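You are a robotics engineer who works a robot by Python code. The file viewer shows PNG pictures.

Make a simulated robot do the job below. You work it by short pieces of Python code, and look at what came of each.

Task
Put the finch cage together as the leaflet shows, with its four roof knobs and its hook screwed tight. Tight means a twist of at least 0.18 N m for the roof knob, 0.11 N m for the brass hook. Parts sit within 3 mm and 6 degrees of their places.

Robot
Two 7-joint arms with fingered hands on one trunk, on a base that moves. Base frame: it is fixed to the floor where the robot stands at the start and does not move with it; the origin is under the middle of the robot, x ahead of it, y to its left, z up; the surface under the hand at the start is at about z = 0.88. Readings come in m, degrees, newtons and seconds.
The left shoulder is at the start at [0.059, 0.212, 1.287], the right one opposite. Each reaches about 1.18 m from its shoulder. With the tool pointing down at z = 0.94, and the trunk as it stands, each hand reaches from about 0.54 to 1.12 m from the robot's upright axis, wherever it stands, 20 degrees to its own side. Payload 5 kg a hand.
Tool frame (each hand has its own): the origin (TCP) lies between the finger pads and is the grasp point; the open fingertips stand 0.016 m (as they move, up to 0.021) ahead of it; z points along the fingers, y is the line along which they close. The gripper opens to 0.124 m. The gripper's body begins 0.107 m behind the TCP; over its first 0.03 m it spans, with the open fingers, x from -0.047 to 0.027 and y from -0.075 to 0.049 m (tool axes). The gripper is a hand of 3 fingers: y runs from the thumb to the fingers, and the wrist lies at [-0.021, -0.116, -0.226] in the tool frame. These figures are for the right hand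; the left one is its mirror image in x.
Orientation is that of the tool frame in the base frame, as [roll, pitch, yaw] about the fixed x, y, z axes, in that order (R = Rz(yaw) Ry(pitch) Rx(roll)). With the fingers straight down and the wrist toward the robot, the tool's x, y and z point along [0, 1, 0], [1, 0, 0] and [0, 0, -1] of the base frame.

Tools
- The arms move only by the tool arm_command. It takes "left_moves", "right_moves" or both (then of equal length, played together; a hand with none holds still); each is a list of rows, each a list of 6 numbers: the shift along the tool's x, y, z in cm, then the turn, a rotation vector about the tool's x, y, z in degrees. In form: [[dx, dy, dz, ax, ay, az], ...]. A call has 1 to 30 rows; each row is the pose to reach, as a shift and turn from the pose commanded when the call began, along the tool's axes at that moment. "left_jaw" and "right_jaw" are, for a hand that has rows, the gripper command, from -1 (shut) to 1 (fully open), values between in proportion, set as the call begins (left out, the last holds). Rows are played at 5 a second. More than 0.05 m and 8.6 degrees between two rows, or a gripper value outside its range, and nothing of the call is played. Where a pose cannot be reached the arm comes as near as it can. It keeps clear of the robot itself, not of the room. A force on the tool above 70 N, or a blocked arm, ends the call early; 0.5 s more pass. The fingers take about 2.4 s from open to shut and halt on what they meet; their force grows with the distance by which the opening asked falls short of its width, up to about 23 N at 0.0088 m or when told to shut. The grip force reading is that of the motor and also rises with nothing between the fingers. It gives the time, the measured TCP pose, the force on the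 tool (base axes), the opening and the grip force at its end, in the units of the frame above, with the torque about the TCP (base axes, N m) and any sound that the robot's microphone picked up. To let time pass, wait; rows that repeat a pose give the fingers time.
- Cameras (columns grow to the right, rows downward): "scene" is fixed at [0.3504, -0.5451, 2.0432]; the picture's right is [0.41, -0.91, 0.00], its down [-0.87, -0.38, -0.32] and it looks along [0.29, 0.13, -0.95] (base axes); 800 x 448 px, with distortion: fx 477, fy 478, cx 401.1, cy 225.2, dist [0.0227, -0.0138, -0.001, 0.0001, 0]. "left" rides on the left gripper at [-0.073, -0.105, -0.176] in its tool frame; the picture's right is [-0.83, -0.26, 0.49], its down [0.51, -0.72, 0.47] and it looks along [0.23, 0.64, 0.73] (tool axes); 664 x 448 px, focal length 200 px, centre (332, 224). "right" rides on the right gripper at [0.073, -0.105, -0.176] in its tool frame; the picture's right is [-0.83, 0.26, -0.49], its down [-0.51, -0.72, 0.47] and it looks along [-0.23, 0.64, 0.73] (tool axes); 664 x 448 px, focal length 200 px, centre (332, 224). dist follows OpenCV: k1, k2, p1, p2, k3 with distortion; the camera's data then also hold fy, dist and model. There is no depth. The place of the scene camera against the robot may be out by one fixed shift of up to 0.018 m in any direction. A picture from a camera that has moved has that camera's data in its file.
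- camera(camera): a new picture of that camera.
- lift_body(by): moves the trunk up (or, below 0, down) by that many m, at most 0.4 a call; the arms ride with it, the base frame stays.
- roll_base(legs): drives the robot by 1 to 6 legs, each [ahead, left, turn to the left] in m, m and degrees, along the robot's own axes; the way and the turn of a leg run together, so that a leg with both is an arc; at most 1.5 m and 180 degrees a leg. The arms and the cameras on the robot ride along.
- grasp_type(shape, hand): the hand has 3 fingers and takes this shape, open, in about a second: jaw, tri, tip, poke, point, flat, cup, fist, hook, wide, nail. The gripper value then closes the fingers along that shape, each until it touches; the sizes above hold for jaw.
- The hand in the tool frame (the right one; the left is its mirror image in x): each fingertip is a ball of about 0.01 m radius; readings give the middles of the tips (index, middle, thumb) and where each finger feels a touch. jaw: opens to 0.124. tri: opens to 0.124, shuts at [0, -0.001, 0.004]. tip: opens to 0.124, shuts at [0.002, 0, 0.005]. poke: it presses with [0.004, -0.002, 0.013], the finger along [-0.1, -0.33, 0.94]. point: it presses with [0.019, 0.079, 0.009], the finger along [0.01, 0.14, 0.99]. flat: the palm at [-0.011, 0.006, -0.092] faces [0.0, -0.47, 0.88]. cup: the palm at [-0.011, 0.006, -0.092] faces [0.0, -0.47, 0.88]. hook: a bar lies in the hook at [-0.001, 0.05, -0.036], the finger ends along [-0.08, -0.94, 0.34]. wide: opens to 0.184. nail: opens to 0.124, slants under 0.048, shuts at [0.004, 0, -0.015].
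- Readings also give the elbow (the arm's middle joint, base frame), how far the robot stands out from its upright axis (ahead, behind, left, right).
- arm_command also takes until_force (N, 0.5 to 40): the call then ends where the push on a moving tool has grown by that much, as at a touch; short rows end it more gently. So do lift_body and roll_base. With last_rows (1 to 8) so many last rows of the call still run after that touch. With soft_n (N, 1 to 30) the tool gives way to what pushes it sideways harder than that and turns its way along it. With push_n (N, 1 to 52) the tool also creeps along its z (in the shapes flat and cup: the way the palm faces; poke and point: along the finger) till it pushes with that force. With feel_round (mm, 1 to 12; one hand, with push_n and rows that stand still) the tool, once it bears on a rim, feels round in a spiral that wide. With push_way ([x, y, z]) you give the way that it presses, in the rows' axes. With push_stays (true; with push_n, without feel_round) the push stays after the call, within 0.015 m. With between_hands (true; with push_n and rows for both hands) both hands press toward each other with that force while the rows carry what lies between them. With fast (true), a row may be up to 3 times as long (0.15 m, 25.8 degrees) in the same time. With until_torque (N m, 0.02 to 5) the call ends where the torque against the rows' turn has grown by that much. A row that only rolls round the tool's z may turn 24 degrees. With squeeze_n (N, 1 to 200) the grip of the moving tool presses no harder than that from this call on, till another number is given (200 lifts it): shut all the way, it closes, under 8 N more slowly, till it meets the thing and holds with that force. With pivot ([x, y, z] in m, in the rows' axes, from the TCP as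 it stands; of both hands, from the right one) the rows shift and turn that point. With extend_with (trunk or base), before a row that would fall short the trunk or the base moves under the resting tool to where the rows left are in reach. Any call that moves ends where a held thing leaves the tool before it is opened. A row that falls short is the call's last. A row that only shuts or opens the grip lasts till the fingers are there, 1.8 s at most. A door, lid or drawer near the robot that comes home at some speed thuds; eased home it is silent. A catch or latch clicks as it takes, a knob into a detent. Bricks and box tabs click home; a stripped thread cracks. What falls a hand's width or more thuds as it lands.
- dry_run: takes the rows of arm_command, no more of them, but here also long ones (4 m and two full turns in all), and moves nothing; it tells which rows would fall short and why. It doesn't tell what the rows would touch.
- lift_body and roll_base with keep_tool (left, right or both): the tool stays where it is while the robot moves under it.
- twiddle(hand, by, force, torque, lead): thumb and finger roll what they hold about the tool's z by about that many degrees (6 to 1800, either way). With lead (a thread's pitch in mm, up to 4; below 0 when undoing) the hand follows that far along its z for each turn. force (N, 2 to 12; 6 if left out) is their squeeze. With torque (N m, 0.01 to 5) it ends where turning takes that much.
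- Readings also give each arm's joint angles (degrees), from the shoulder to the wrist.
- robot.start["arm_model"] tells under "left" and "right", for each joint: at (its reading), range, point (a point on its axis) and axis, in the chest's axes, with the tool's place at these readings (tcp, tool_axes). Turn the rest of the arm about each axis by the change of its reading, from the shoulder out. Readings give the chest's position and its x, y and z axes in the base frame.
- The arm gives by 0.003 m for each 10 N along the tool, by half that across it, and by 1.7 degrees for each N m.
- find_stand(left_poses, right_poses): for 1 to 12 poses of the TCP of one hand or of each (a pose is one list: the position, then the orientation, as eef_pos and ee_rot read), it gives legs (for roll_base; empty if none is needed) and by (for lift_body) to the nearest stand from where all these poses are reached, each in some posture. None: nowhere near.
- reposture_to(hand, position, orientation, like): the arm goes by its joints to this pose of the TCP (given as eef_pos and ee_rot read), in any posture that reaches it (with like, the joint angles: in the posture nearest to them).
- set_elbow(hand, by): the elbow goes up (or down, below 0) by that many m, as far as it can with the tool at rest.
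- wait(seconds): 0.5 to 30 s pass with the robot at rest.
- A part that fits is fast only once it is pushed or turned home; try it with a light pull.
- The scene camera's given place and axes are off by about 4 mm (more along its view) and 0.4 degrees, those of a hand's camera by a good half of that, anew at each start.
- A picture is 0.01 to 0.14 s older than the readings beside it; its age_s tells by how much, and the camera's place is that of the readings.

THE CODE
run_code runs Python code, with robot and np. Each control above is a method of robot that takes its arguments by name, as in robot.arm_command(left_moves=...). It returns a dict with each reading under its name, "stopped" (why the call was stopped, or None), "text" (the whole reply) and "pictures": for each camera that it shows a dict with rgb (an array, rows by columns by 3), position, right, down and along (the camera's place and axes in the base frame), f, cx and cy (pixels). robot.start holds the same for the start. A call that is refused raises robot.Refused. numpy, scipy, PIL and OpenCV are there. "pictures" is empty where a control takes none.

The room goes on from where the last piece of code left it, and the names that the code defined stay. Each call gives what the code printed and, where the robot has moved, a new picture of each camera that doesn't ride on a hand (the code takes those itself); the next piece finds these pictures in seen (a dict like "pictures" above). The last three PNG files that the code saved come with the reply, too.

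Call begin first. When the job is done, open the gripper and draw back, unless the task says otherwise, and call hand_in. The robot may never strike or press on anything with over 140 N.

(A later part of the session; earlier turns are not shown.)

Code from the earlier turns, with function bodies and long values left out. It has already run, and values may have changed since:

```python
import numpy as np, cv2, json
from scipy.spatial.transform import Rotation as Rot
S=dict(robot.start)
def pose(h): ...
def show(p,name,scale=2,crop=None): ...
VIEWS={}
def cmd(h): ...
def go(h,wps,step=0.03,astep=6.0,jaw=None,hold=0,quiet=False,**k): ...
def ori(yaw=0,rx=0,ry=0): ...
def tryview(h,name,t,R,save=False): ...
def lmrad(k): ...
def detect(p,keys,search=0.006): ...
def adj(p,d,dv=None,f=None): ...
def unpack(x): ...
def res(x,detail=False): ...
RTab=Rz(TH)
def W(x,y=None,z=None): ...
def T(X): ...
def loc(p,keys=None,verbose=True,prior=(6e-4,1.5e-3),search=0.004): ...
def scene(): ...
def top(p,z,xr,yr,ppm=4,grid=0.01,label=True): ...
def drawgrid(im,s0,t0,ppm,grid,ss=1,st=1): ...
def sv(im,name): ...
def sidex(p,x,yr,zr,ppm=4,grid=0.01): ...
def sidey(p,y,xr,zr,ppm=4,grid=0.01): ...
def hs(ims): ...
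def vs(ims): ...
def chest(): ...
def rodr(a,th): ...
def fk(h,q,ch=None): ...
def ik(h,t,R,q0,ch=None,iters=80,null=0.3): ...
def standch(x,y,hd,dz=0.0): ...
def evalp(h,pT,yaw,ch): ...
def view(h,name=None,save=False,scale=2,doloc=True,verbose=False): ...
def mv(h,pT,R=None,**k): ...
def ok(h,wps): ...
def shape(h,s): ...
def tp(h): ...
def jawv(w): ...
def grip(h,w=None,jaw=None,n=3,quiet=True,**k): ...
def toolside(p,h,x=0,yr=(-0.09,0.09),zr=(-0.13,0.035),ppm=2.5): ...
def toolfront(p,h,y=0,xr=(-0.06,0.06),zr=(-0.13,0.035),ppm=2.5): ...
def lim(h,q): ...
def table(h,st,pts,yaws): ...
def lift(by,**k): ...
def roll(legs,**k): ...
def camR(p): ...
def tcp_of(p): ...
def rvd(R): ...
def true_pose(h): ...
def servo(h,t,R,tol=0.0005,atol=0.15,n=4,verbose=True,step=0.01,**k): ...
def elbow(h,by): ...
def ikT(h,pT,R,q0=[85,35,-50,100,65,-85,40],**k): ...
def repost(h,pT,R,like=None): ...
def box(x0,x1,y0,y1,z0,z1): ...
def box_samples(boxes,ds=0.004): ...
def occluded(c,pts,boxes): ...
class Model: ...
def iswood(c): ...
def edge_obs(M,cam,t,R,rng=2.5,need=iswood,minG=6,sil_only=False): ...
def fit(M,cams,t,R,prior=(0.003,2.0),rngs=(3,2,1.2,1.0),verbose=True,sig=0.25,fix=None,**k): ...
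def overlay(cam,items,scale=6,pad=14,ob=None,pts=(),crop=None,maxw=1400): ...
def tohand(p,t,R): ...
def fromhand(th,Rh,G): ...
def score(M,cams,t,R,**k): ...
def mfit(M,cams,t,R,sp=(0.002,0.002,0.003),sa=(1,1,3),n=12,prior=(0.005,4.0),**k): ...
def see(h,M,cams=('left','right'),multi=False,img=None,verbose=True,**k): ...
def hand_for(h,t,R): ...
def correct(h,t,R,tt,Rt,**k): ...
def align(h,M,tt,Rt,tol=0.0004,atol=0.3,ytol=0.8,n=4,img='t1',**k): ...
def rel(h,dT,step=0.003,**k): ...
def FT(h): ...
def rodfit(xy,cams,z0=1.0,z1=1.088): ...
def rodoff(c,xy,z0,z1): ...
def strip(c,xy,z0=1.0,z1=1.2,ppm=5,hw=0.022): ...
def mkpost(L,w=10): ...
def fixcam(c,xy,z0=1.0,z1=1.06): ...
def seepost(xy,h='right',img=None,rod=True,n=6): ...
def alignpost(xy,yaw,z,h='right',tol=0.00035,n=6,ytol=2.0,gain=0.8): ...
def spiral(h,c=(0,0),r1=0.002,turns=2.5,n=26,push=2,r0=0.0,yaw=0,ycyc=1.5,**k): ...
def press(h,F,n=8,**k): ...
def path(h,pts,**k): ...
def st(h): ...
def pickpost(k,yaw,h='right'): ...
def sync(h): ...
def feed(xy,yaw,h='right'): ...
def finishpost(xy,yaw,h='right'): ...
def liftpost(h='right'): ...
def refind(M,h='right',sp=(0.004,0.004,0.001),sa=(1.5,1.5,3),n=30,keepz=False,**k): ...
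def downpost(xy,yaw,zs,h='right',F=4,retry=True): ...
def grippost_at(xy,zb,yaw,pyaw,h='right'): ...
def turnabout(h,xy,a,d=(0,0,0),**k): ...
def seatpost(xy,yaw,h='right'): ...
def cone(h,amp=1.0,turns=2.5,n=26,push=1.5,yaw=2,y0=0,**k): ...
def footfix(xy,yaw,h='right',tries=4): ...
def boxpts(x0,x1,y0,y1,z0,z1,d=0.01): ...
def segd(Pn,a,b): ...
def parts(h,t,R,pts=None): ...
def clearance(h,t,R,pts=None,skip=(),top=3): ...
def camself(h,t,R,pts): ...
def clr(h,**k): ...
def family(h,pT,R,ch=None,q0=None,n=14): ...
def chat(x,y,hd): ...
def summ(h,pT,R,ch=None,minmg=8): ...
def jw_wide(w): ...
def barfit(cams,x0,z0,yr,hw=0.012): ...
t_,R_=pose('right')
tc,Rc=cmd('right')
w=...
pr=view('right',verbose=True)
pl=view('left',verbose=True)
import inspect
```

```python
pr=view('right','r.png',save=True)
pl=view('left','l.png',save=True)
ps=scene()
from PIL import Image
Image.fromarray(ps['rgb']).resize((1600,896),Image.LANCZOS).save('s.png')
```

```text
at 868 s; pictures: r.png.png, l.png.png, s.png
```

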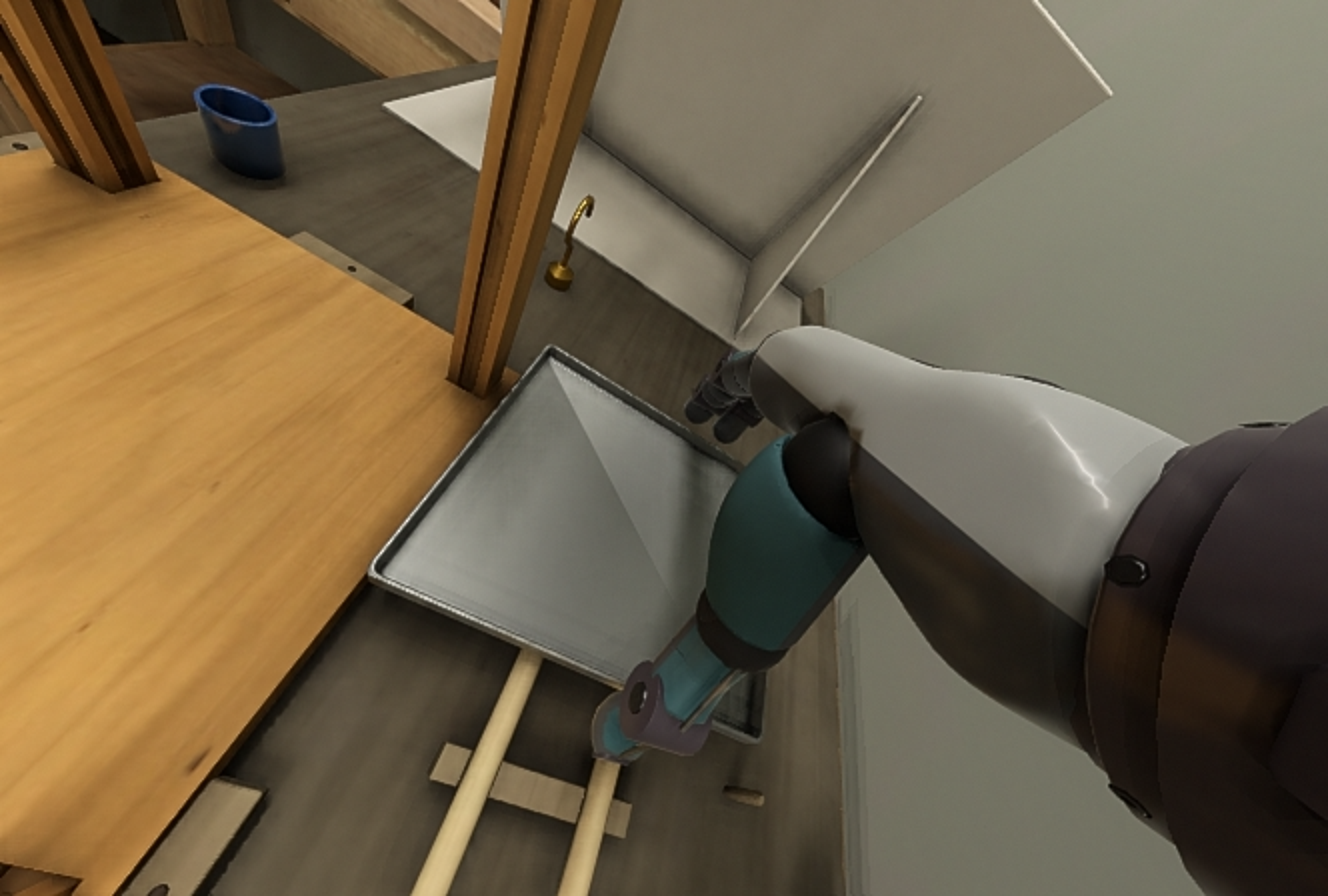

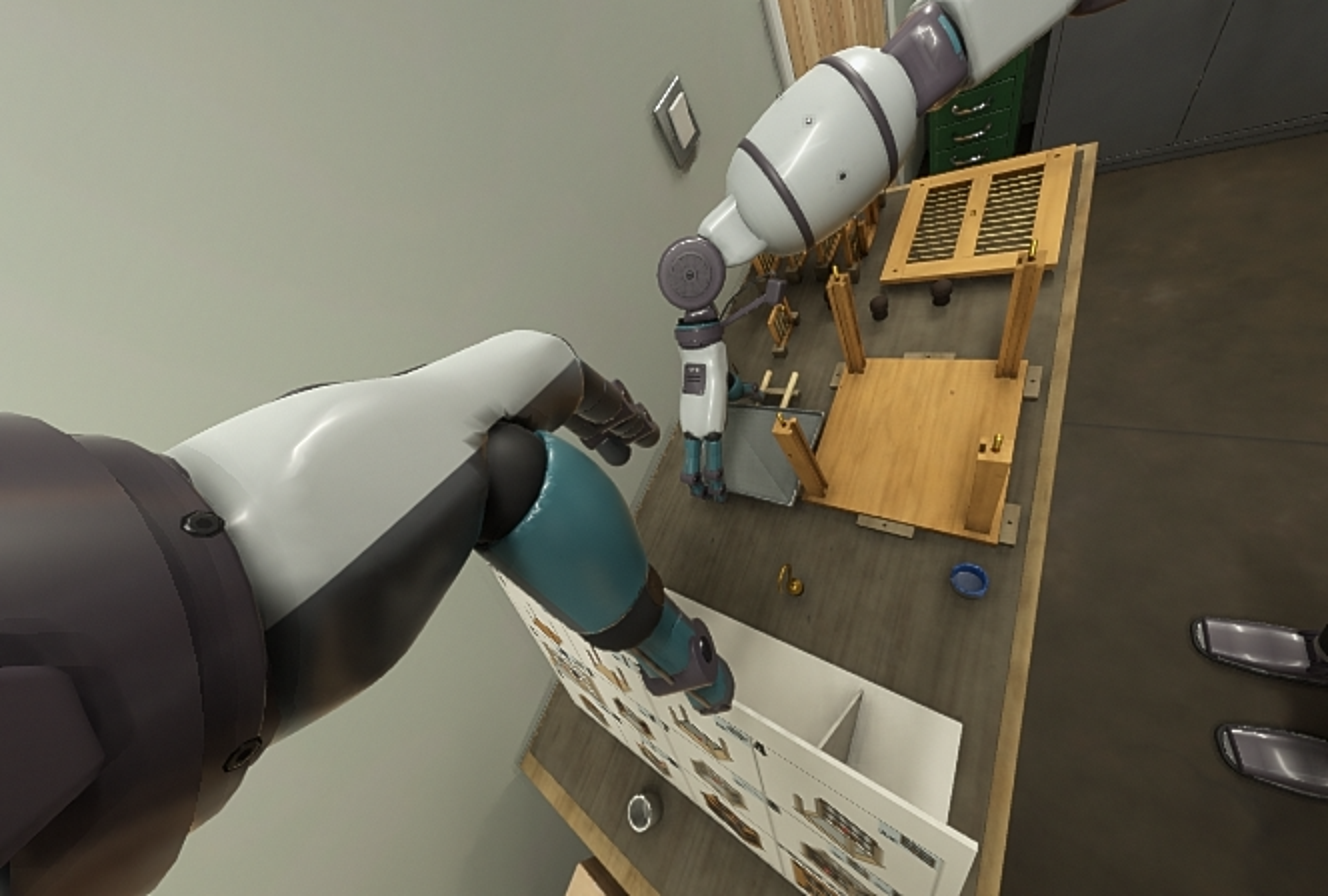

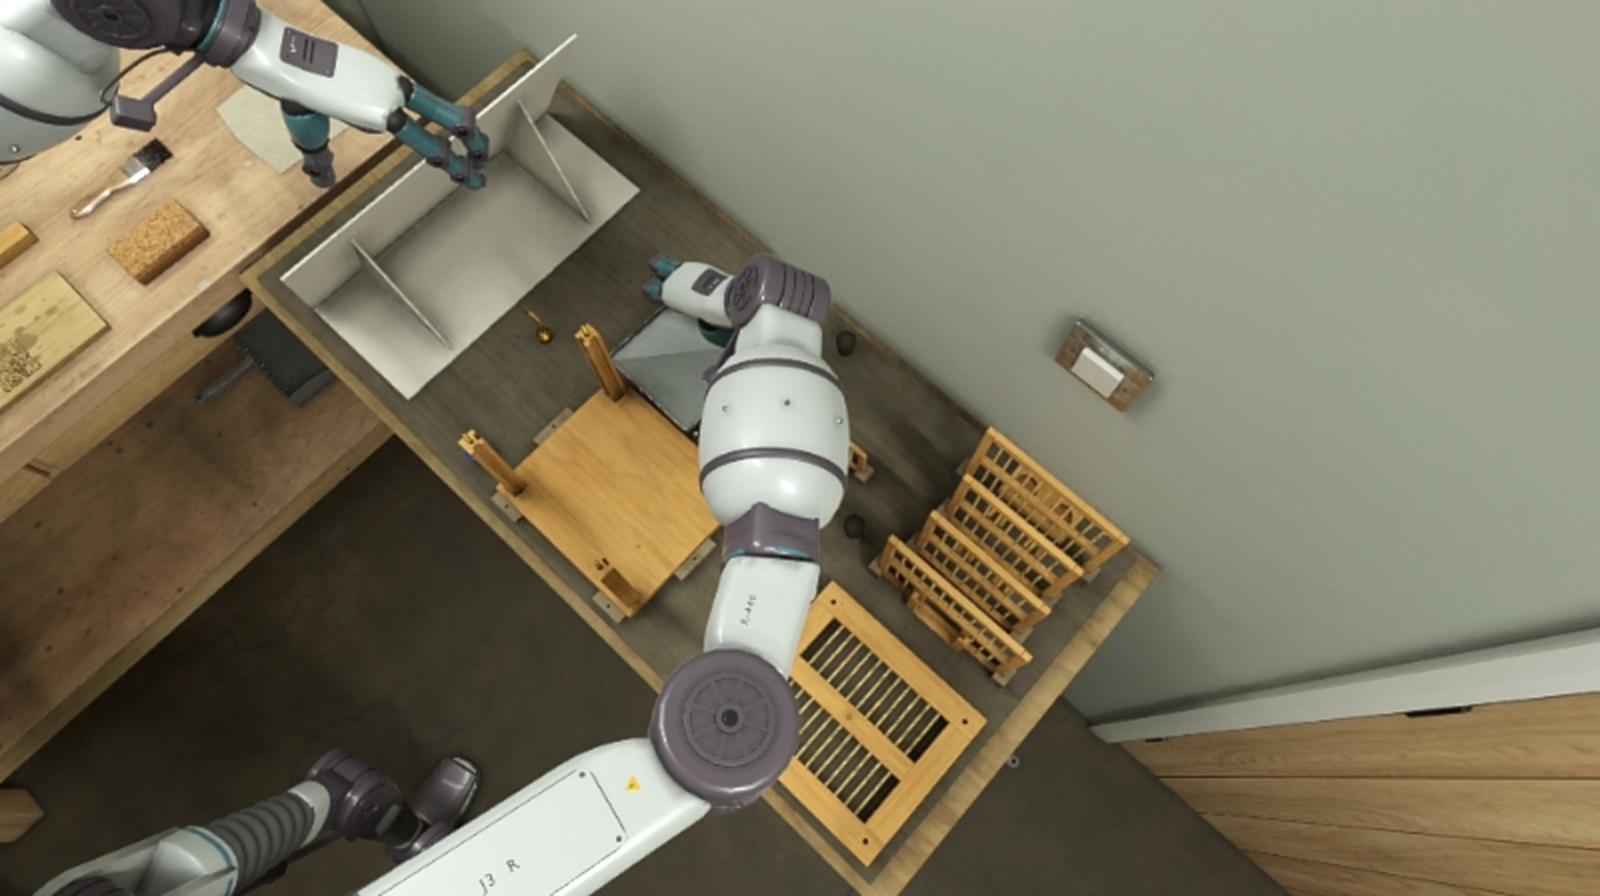

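```python
h='right'; sync(h)
r=path(h,[((0.201,0.062,0.9226),ori(89.2,0.3,0))],step=0.004,until_force=4); st(h); print(r['stopped'])
if not r['stopped']:
    r=path(h,[((0.201,0.062,0.9150),ori(89.2,0.3,0))],step=0.003,until_force=3); st(h); print(r['stopped'])
clr(h)
t,R=pose(h)
for f in S['right_fingertips']: print(T(t+R@np.array(f)))
print(S['text'][:1500])
tm,Rm,p=true_pose(h); print('true',T(tm),rvd(Rm@ori(89.2).T)@RTab)
show(p,'r',2)
```

```text
right [0.2006 0.0629 0.9231] elbow [-0.12 -0.33  1.23] [86.1, 29.5, -85.1, 63.1, 109.4, -56.5, -57.4] w 0.1537
None
right [0.2018 0.0636 0.9145] elbow [-0.12 -0.33  1.23] [85.5, 29.1, -84.9, 62.4, 109.3, -56.2, -57.9] w 0.1537
None
  clear right [(0.026, 'fore', 'postFR'), (0.027, 'cam', 'postFR'), (0.043, 'fore1', 'postFR')] camself 0.032
[0.1952 0.15   0.9214]
[0.2194 0.1497 0.9187]
[ 0.2005 -0.0237  0.9214]
time: 872.5
left_eef_pos: [0.6802, 0.0395, 1.2482]
left_ee_rot: [179.9, 0.2, 26.5]
left_wrist_force: [1.0, 0.2, 0.1]
left_mean force: [-0.11, 0.26, -0.18]
left_ft_torque: [-0.02, -0.02, 0.0]
left_gripper_width: 0.117
left_grip_force: 0.1
left_shape: jaw
left_fingertips: [[-0.0096, 0.0712, 0.0037], [0.015, 0.0721, 0.0046], [0.0003, -0.072, 0.0023]]
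left_joint angles: [88.7, 45.9, -55.0, 100.5, 87.0, -78.8, -4.4]
left_elbow: [0.4083, 0.4756, 1.2849]
right_eef_pos: [0.7605, -0.2033, 0.9145]
right_ee_rot: [179.8, -0.1, 160.7]
right_wrist_force: [-0.5, -0.2, -1.1]
right_mean force: [0.06, 0.17, -0.05]
right_ft_torque: [0.02, 0.04, 0.02]
right_gripper_width: 0.1537
right_grip_force: 0.0
right_shape: wide
right_fingertips: [[0.0078, 0.0863, -0.0066], [-0.0164, 0.0864, -0.0039], [0.0, -0.0873, -0.0072]]
right_joint angles: [85.5, 29.1, -84.9, 62.4, 109.3, -56.2, -57.9]
right_elbow: [0.3336, -0.4735, 1.2264]
right joints allow a turn about the tool's z of: [220.0, -50.0]
trunk travel left (down, up): [-0.536, 0.027]
robot x, y, heading: [-0.0405, 0.0029, -8.7]
stands out: [0.885, 0.26, 0.631, 0.497]
chest position: [-0.0334, 0.0016, 1.3596]
chest axes: [[0.963, -0.1464, -0.2261], [0.1502, 0.9886, 0.0], [0.2235, -0.0339, 0.9741]]
true [0.2008 0.0629 0.9143] [0.0706 0.2384 0.0048]
at 873 s; pictures: scene, r.png
```

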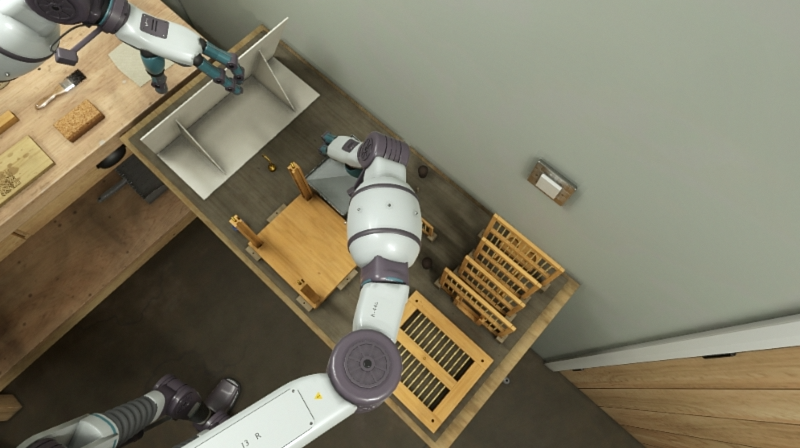

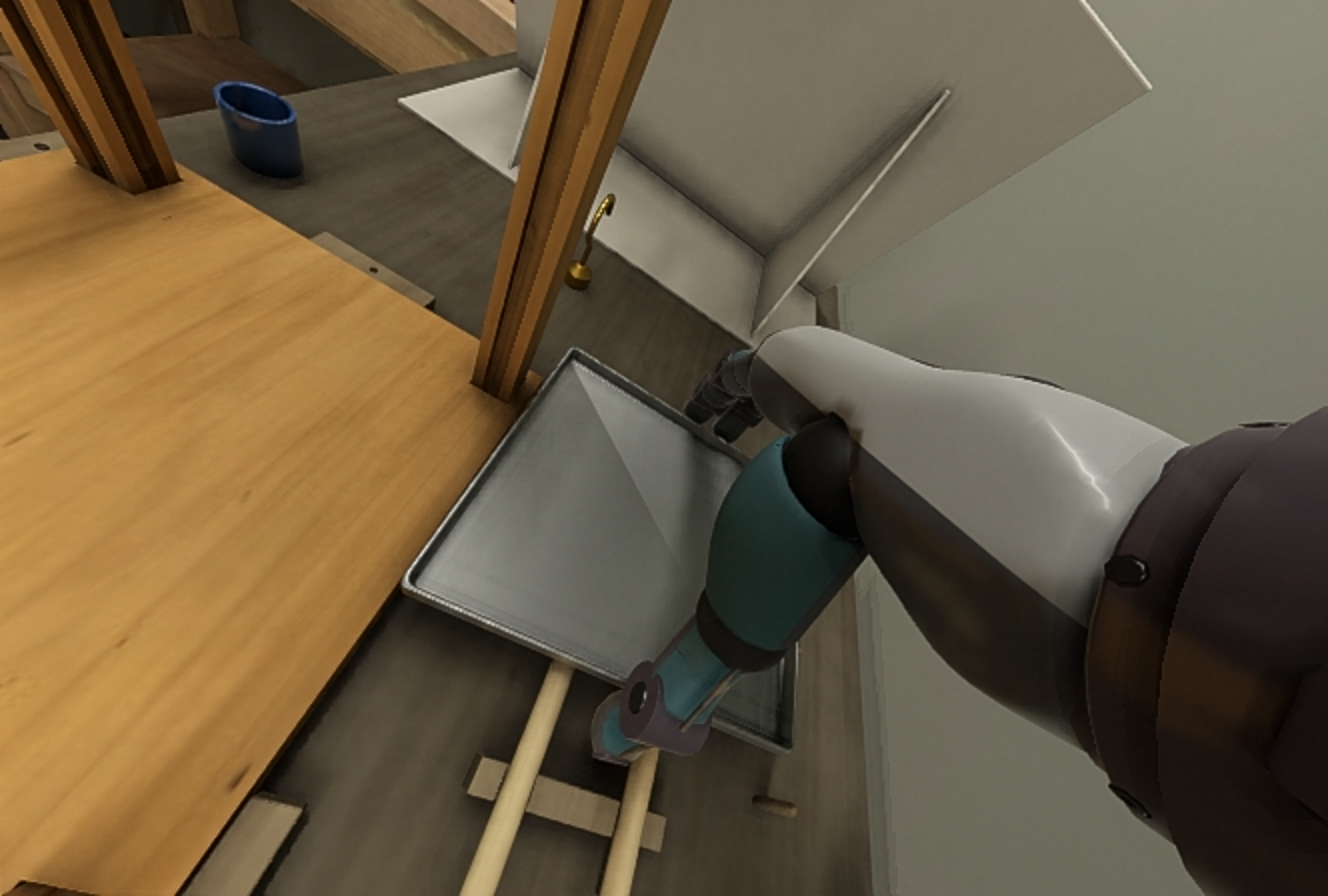

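```python
r=grip(h,jaw=jw_wide(0.139),n=5)
print(S['text'][S['text'].find('right_eef_pos'):][:1400])
t,R=pose(h)
for f in S['right_fingertips']: print(T(t+R@np.array(f)))
print([k for k in S if 'touch' in k])
```

```text
right_eef_pos: [0.7589, -0.2051, 0.913]
right_ee_rot: [179.8, -0.1, 160.7]
right_wrist_force: [0.1, 0.5, 0.0]
right_mean force: [-0.06, 0.02, 0.26]
right_ft_torque: [-0.03, -0.02, 0.01]
right_gripper_width: 0.147
right_grip_force: 21.3
right_shape: wide
right_fingertips: [[0.0088, 0.0814, -0.0029], [-0.0161, 0.0805, -0.0025], [0.0004, -0.0808, -0.0022]]
right_touch: [[0.0091, 0.0741, -0.008], [-0.016, 0.0746, -0.0027], [0.0013, -0.0746, -0.0079]]
right_joint angles: [85.4, 29.2, -84.9, 62.4, 109.3, -56.3, -58.0]
right_elbow: [0.3336, -0.4735, 1.2264]
right joints allow a turn about the tool's z of: [220.0, -50.0]
trunk travel left (down, up): [-0.536, 0.027]
robot x, y, heading: [-0.0406, 0.0029, -8.7]
stands out: [0.885, 0.26, 0.631, 0.497]
chest position: [-0.0334, 0.0015, 1.3596]
chest axes: [[0.963, -0.1464, -0.2262], [0.1503, 0.9886, 0.0], [0.2236, -0.034, 0.9741]]
Traceback (most recent call last):
  File "code99", line 3, in <module>
    t,R=pose(h)
        ~~~~^^^
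  File "code3", line 12, in pose
    def pose(h): return np.array(S[h+'_eef_pos'],float),Rm(S[h+'_ee_rot'])
                                                        ~~^^^^^^^^^^^^^^^^
TypeError: 'numpy.ndarray' object is not callable
at 876 s; pictures: scene
```

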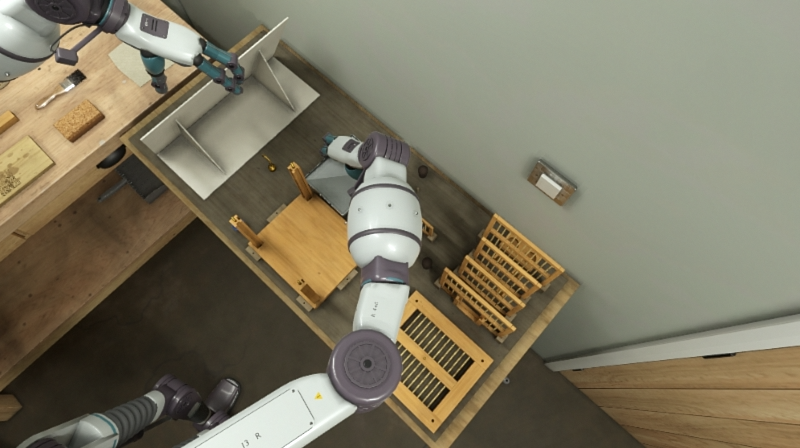

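```python
def Rm(e): return Rot.from_euler('xyz',e,degrees=True).as_matrix()
def tch(h):
    print('  w',S[h+'_gripper_width'],'F',S[h+'_grip_force'],'tips',S[h+'_fingertips'],'touch',S.get(h+'_touch'),'force',S.get(h+'_mean force'),S[h+'_ft_torque'])
sync(h)
r=path(h,[((0.201,0.062,0.935),ori(89.2,0.3,0))],step=0.005); st(h); tch(h)
p=view(h,'r',save=True)
```

```text
right [0.2004 0.0621 0.9356] elbow [-0.12 -0.33  1.23] [86.6, 29.9, -84.4, 64.0, 108.8, -57.3, -56.3] w 0.1464
  w 0.1464 F 19.2 tips [[0.0088, 0.0814, -0.0029], [-0.0163, 0.0809, -0.0011], [0.0009, -0.081, -0.0038]] touch [[0.0091, 0.0745, -0.0079], [-0.0162, 0.0742, -0.002], [-0.0003, -0.0736, -0.0073]] force [-0.06, -0.35, -0.79] [0.01, -0.02, 0.04]
at 880 s; pictures: scene, r.png
```

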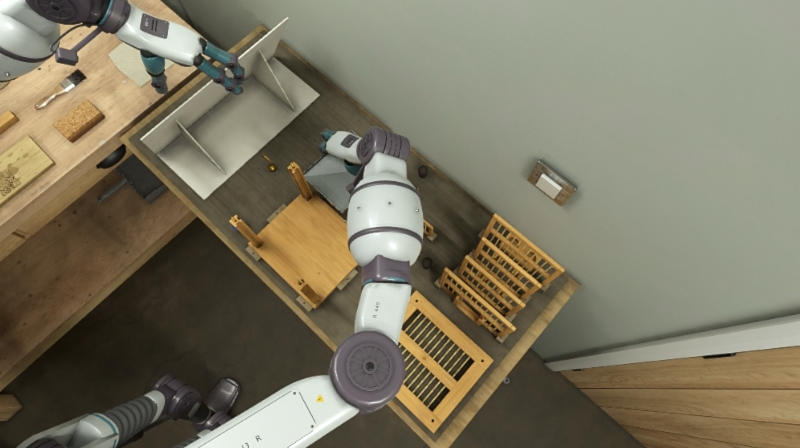

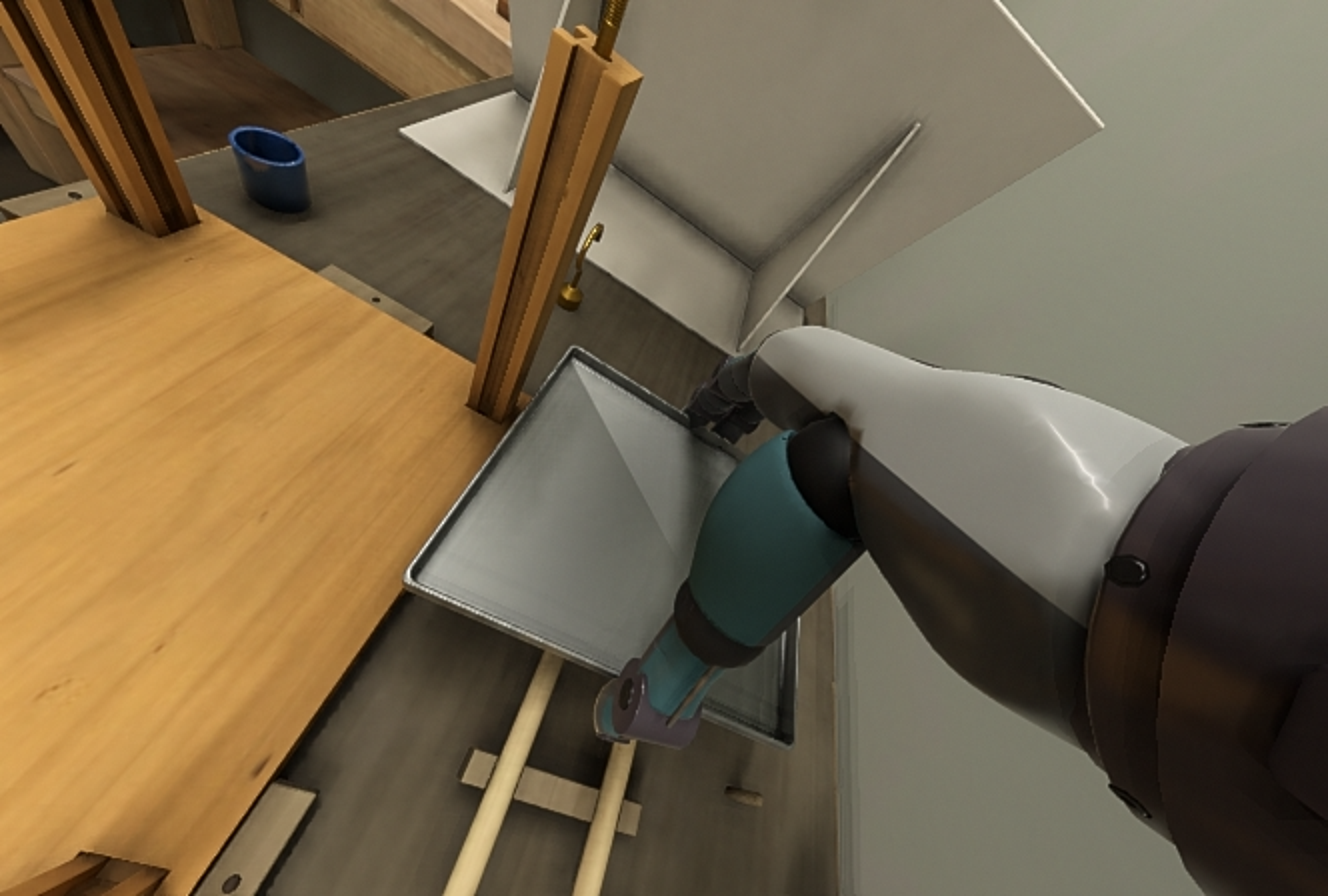

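```python
r=path(h,[((0.206,0.060,0.96),ori(89.2,0.3,0)),((0.206,0.055,1.135),ori(89.2,0.3,0))],step=0.015,hold=0); st(h); tch(h)
if not r['stopped'] and S['right_gripper_width']>0.143:
    r=path(h,[((0.10,0.02,1.135),ori(45)),((0.0,-0.008,1.135),ori(0))],step=0.015,astep=4); st(h); tch(h); clr(h)
p=view(h,'r',save=True); pl=view('left','l',save=True)
```

```text
right [0.2064 0.0551 1.1359] elbow [-0.11 -0.36  1.33] [99.5, 33.0, -82.4, 69.5, 111.8, -67.3, -47.9] w 0.1459
  w 0.1459 F 18.5 tips [[0.0088, 0.0814, -0.0029], [-0.0163, 0.0809, -0.0011], [0.0004, -0.0821, -0.0038]] touch [[0.0092, 0.0731, -0.0073], [-0.0156, 0.0728, -0.0006], [0.001, -0.0732, -0.0082]] force None [0.0, -0.02, 0.0]
right [-0.0008 -0.007   1.136 ] elbow [-0.17 -0.47  1.39] [109.1, 48.3, -95.9, 127.0, 55.3, -86.2, 90.8] w 0.145
  w 0.145 F 16.1 tips [[0.008, 0.08, -0.0022], [-0.0161, 0.0796, -0.0012], [0.0016, -0.0834, -0.0036]] touch [[0.0089, 0.0735, -0.0079], [-0.0153, 0.0724, -0.0018], [0.0008, -0.074, -0.0089]] force [-0.46, -0.27, -0.89] [-0.01, 0.02, 0.01]
  clear right [(0.145, 'palm', 'postFR'), (0.16, 'palm', 'postFL'), (0.165, 'palm', 'postNR')] camself 0.159
at 892 s; pictures: scene, r.png, l.png
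```

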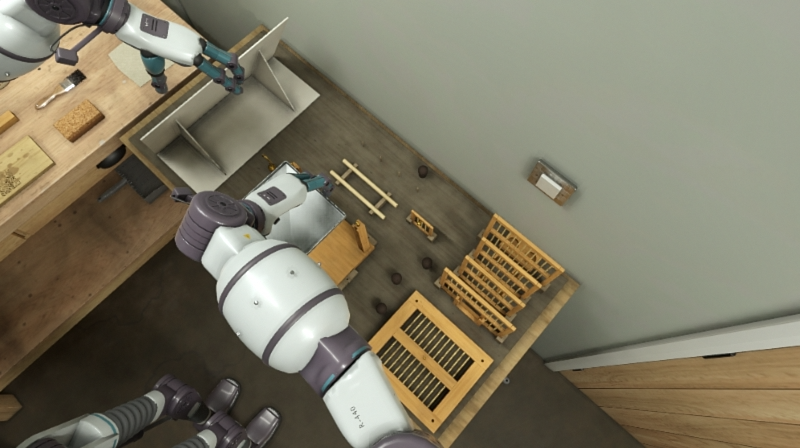

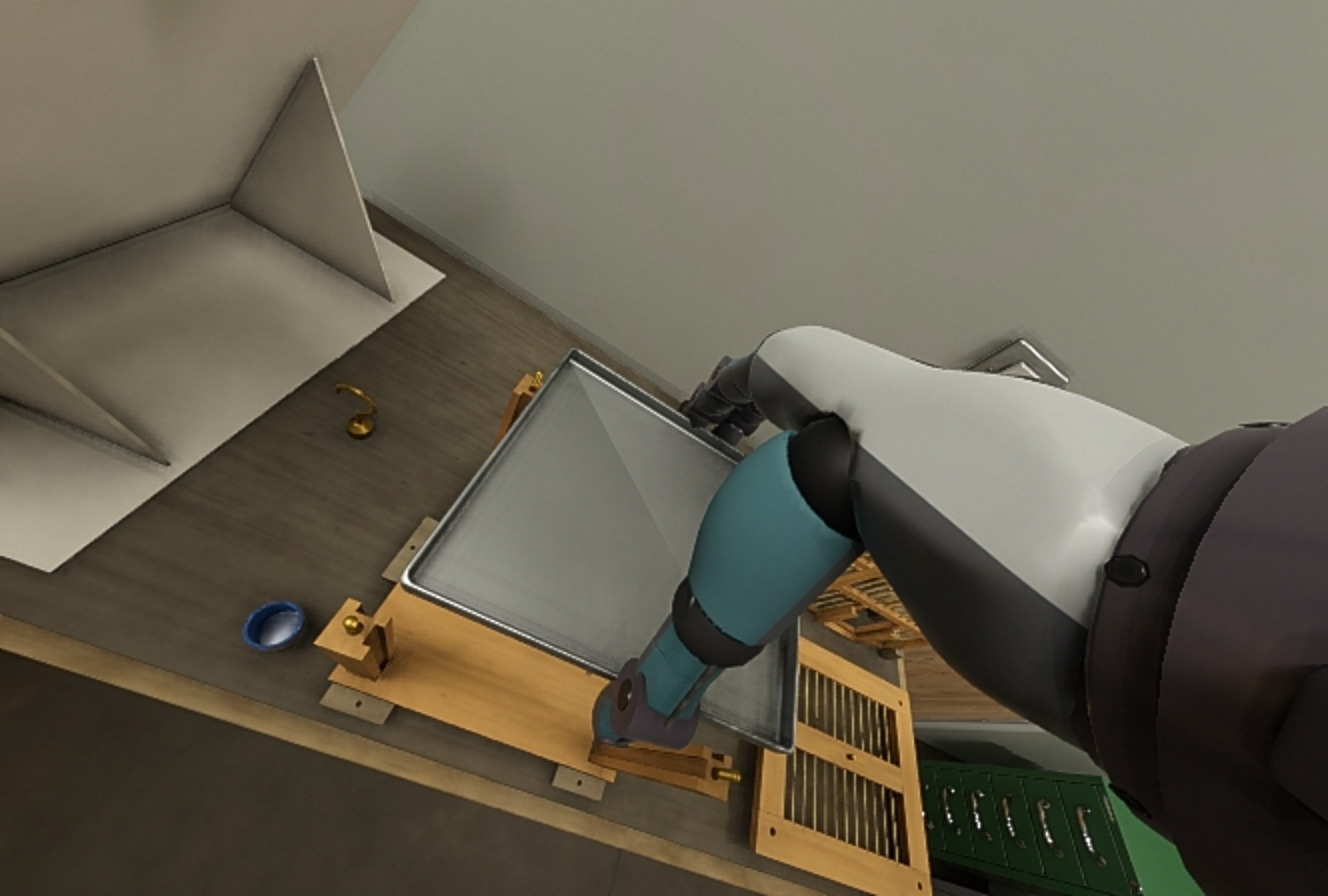

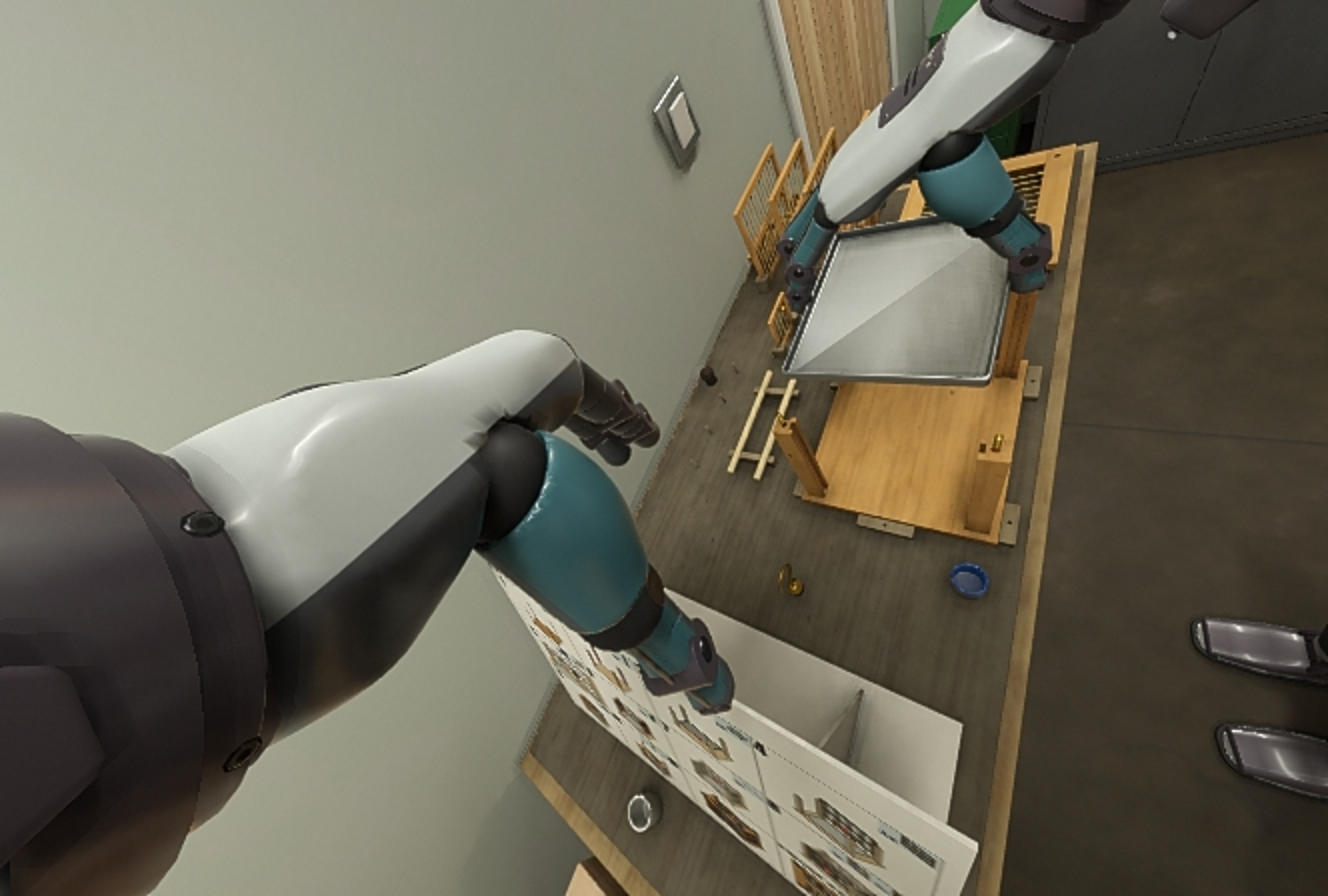

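```python
def rect(im,xr,yr,ppm,pts,col=(255,0,0)):
    for (x,y) in pts:
        c=(int(round((yr[1]-y)*1000*ppm)),int(round((xr[1]-x)*1000*ppm))); cv2.drawMarker(im,c,col,cv2.MARKER_CROSS,14,1)
    return im
xr=(-0.1,0.1); yr=(-0.11,0.11)
print(VIEWS['r'].get('nloc'),VIEWS['l'].get('nloc'))
cs=[(a*0.075,b*0.09) for a in(-1,1) for b in (-1,1)]
a=rect(top(VIEWS['r'],1.1445,xr,yr,ppm=4),xr,yr,4,cs); b=rect(top(VIEWS['l'],1.1445,xr,yr,ppm=4),xr,yr,4,cs)
sv(hs([a,b]),'a') if False else Image.fromarray(np.hstack([a,b])).save('a.png')
```

```text
5 4
at 892 s; pictures: a.png
```

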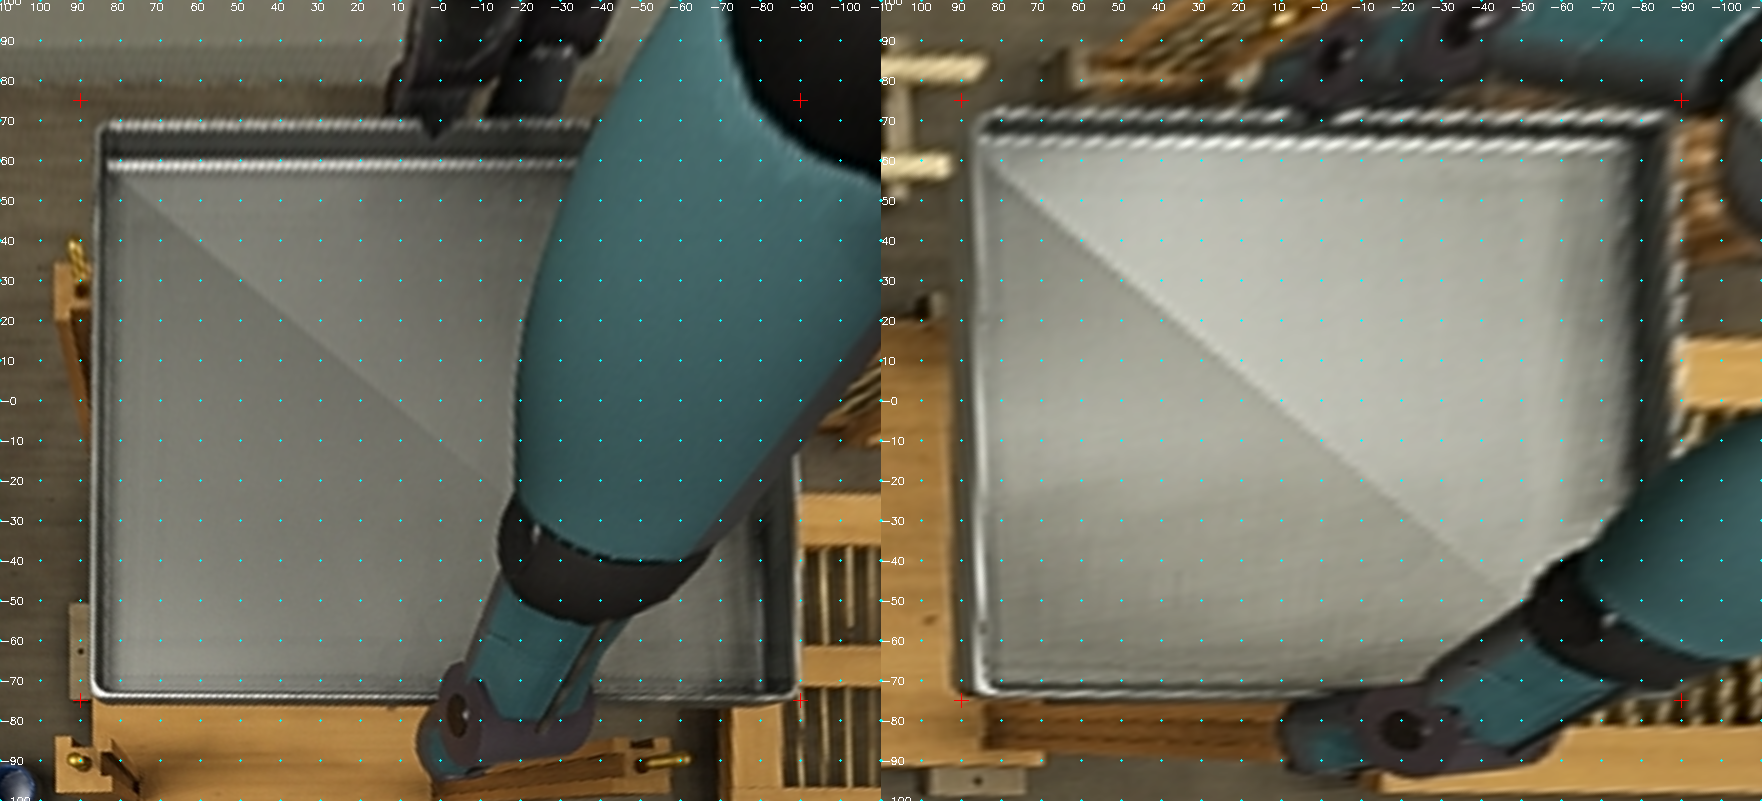

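```python
r=path(h,[((0.0012,-0.0078,1.11),ori(0))],step=0.01); st(h)
r=path(h,[((0.0012,-0.0078,1.03),ori(0))],step=0.005,until_force=3); st(h); tch(h); clr(h); print(r['stopped'])
p=view(h,'r'); pl=view('left','l')
z=tp(h)[2]+0.0075
a=rect(top(VIEWS['r'],z,xr,yr,ppm=4),xr,yr,4,cs); b=rect(top(VIEWS['l'],z,xr,yr,ppm=4),xr,yr,4,cs)
Image.fromarray(np.hstack([a,b])).save('a.png')
```

```text
right [ 0.0007 -0.008   1.1104] elbow [-0.16 -0.47  1.38] [107.9, 48.3, -97.7, 127.0, 52.3, -84.7, 92.1] w 0.1435
right [ 0.0007 -0.0067  1.0301] elbow [-0.16 -0.46  1.33] [100.8, 47.5, -101.2, 125.5, 43.3, -81.5, 95.0] w 0.1448
  w 0.1448 F 13.9 tips [[0.009, 0.0807, -0.0024], [-0.0159, 0.0817, -0.0002], [0.0011, -0.083, -0.0047]] touch [[0.0089, 0.0736, -0.007], [-0.0162, 0.0733, 0.0002], [0.0002, -0.0746, -0.0084]] force [0.18, 0.39, -0.97] [-0.02, 0.01, 0.0]
  clear right [(0.077, 'palm', 'postFR'), (0.085, 'wrist', 'postNR'), (0.089, 'palm', 'postNR')] camself 0.161
None
at 900 s; pictures: scene, a.png
```

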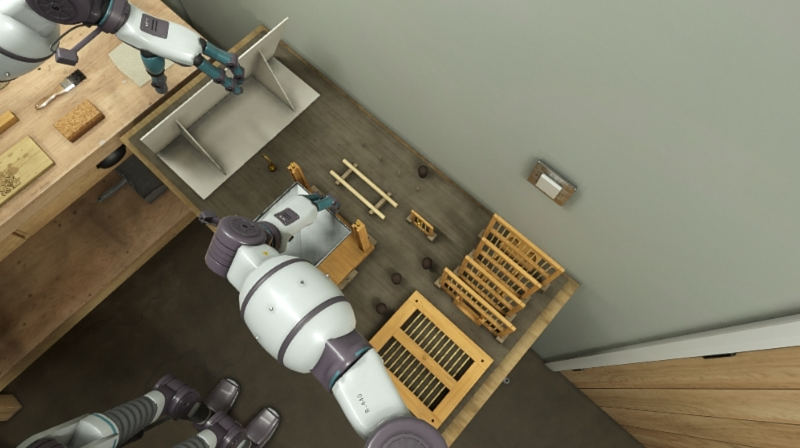

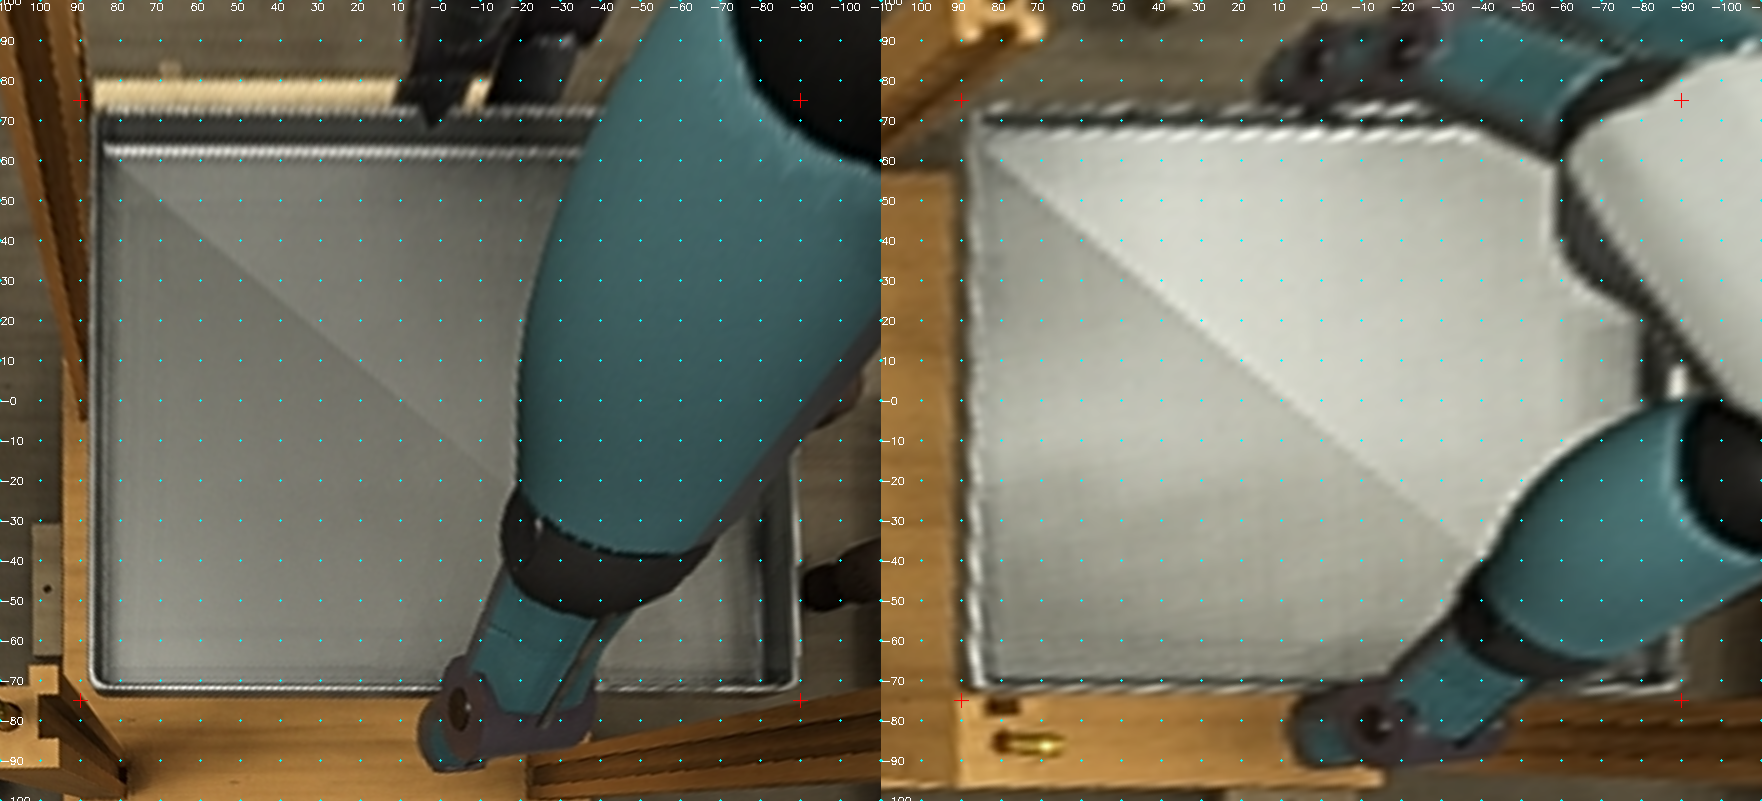

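```python
r=path(h,[((0.0007,-0.0075,0.955),ori(0))],step=0.005,until_force=3); st(h); tch(h); c=clr(h); print(r['stopped'])
if not r['stopped']:
    r=path(h,[((0.0007,-0.0075,0.93),ori(0))],step=0.003,until_force=3); st(h); tch(h); c=clr(h); print(r['stopped'])
p=view(h,'r',save=True); pl=view('left','l',save=True)
```

```text
right [ 0.0033 -0.0048  0.9558] elbow [-0.16 -0.45  1.3 ] [95.7, 45.9, -105.1, 122.3, 36.0, -78.0, 98.0] w 0.1437
  w 0.1437 F 12.8 tips [[0.0084, 0.0803, -0.0023], [-0.0147, 0.0788, 0.0002], [0.0, -0.0818, -0.0048]] touch [[0.0083, 0.0727, -0.0066], [-0.0152, 0.0723, 0.0], [0.0, -0.0737, -0.0079]] force [-0.11, 0.27, -1.06] [0.0, -0.05, -0.01]
  clear right [(0.028, 'cam', 'postNL'), (0.03, 'wrist', 'postNR'), (0.051, 'palm', 'postNR')] camself 0.162
None
right [ 0.0016 -0.0053  0.9306] elbow [-0.16 -0.45  1.28] [93.2, 45.5, -105.5, 121.1, 33.4, -77.0, 98.7] w 0.143
  w 0.143 F 12.9 tips [[0.0084, 0.0803, -0.0023], [-0.0147, 0.0788, 0.0002], [0.0, -0.0818, -0.0048]] touch [[0.0088, 0.0728, -0.0061], [-0.0146, 0.0731, 0.0008], [-0.0001, -0.0736, -0.0086]] force [-0.05, 0.18, -1.03] [0.03, -0.05, 0.03]
  clear right [(0.014, 'cam', 'postNL'), (0.019, 'wrist', 'postNR'), (0.033, 'fore1', 'postNR')] camself 0.162
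None
at 910 s; pictures: scene, r.png, l.png
```

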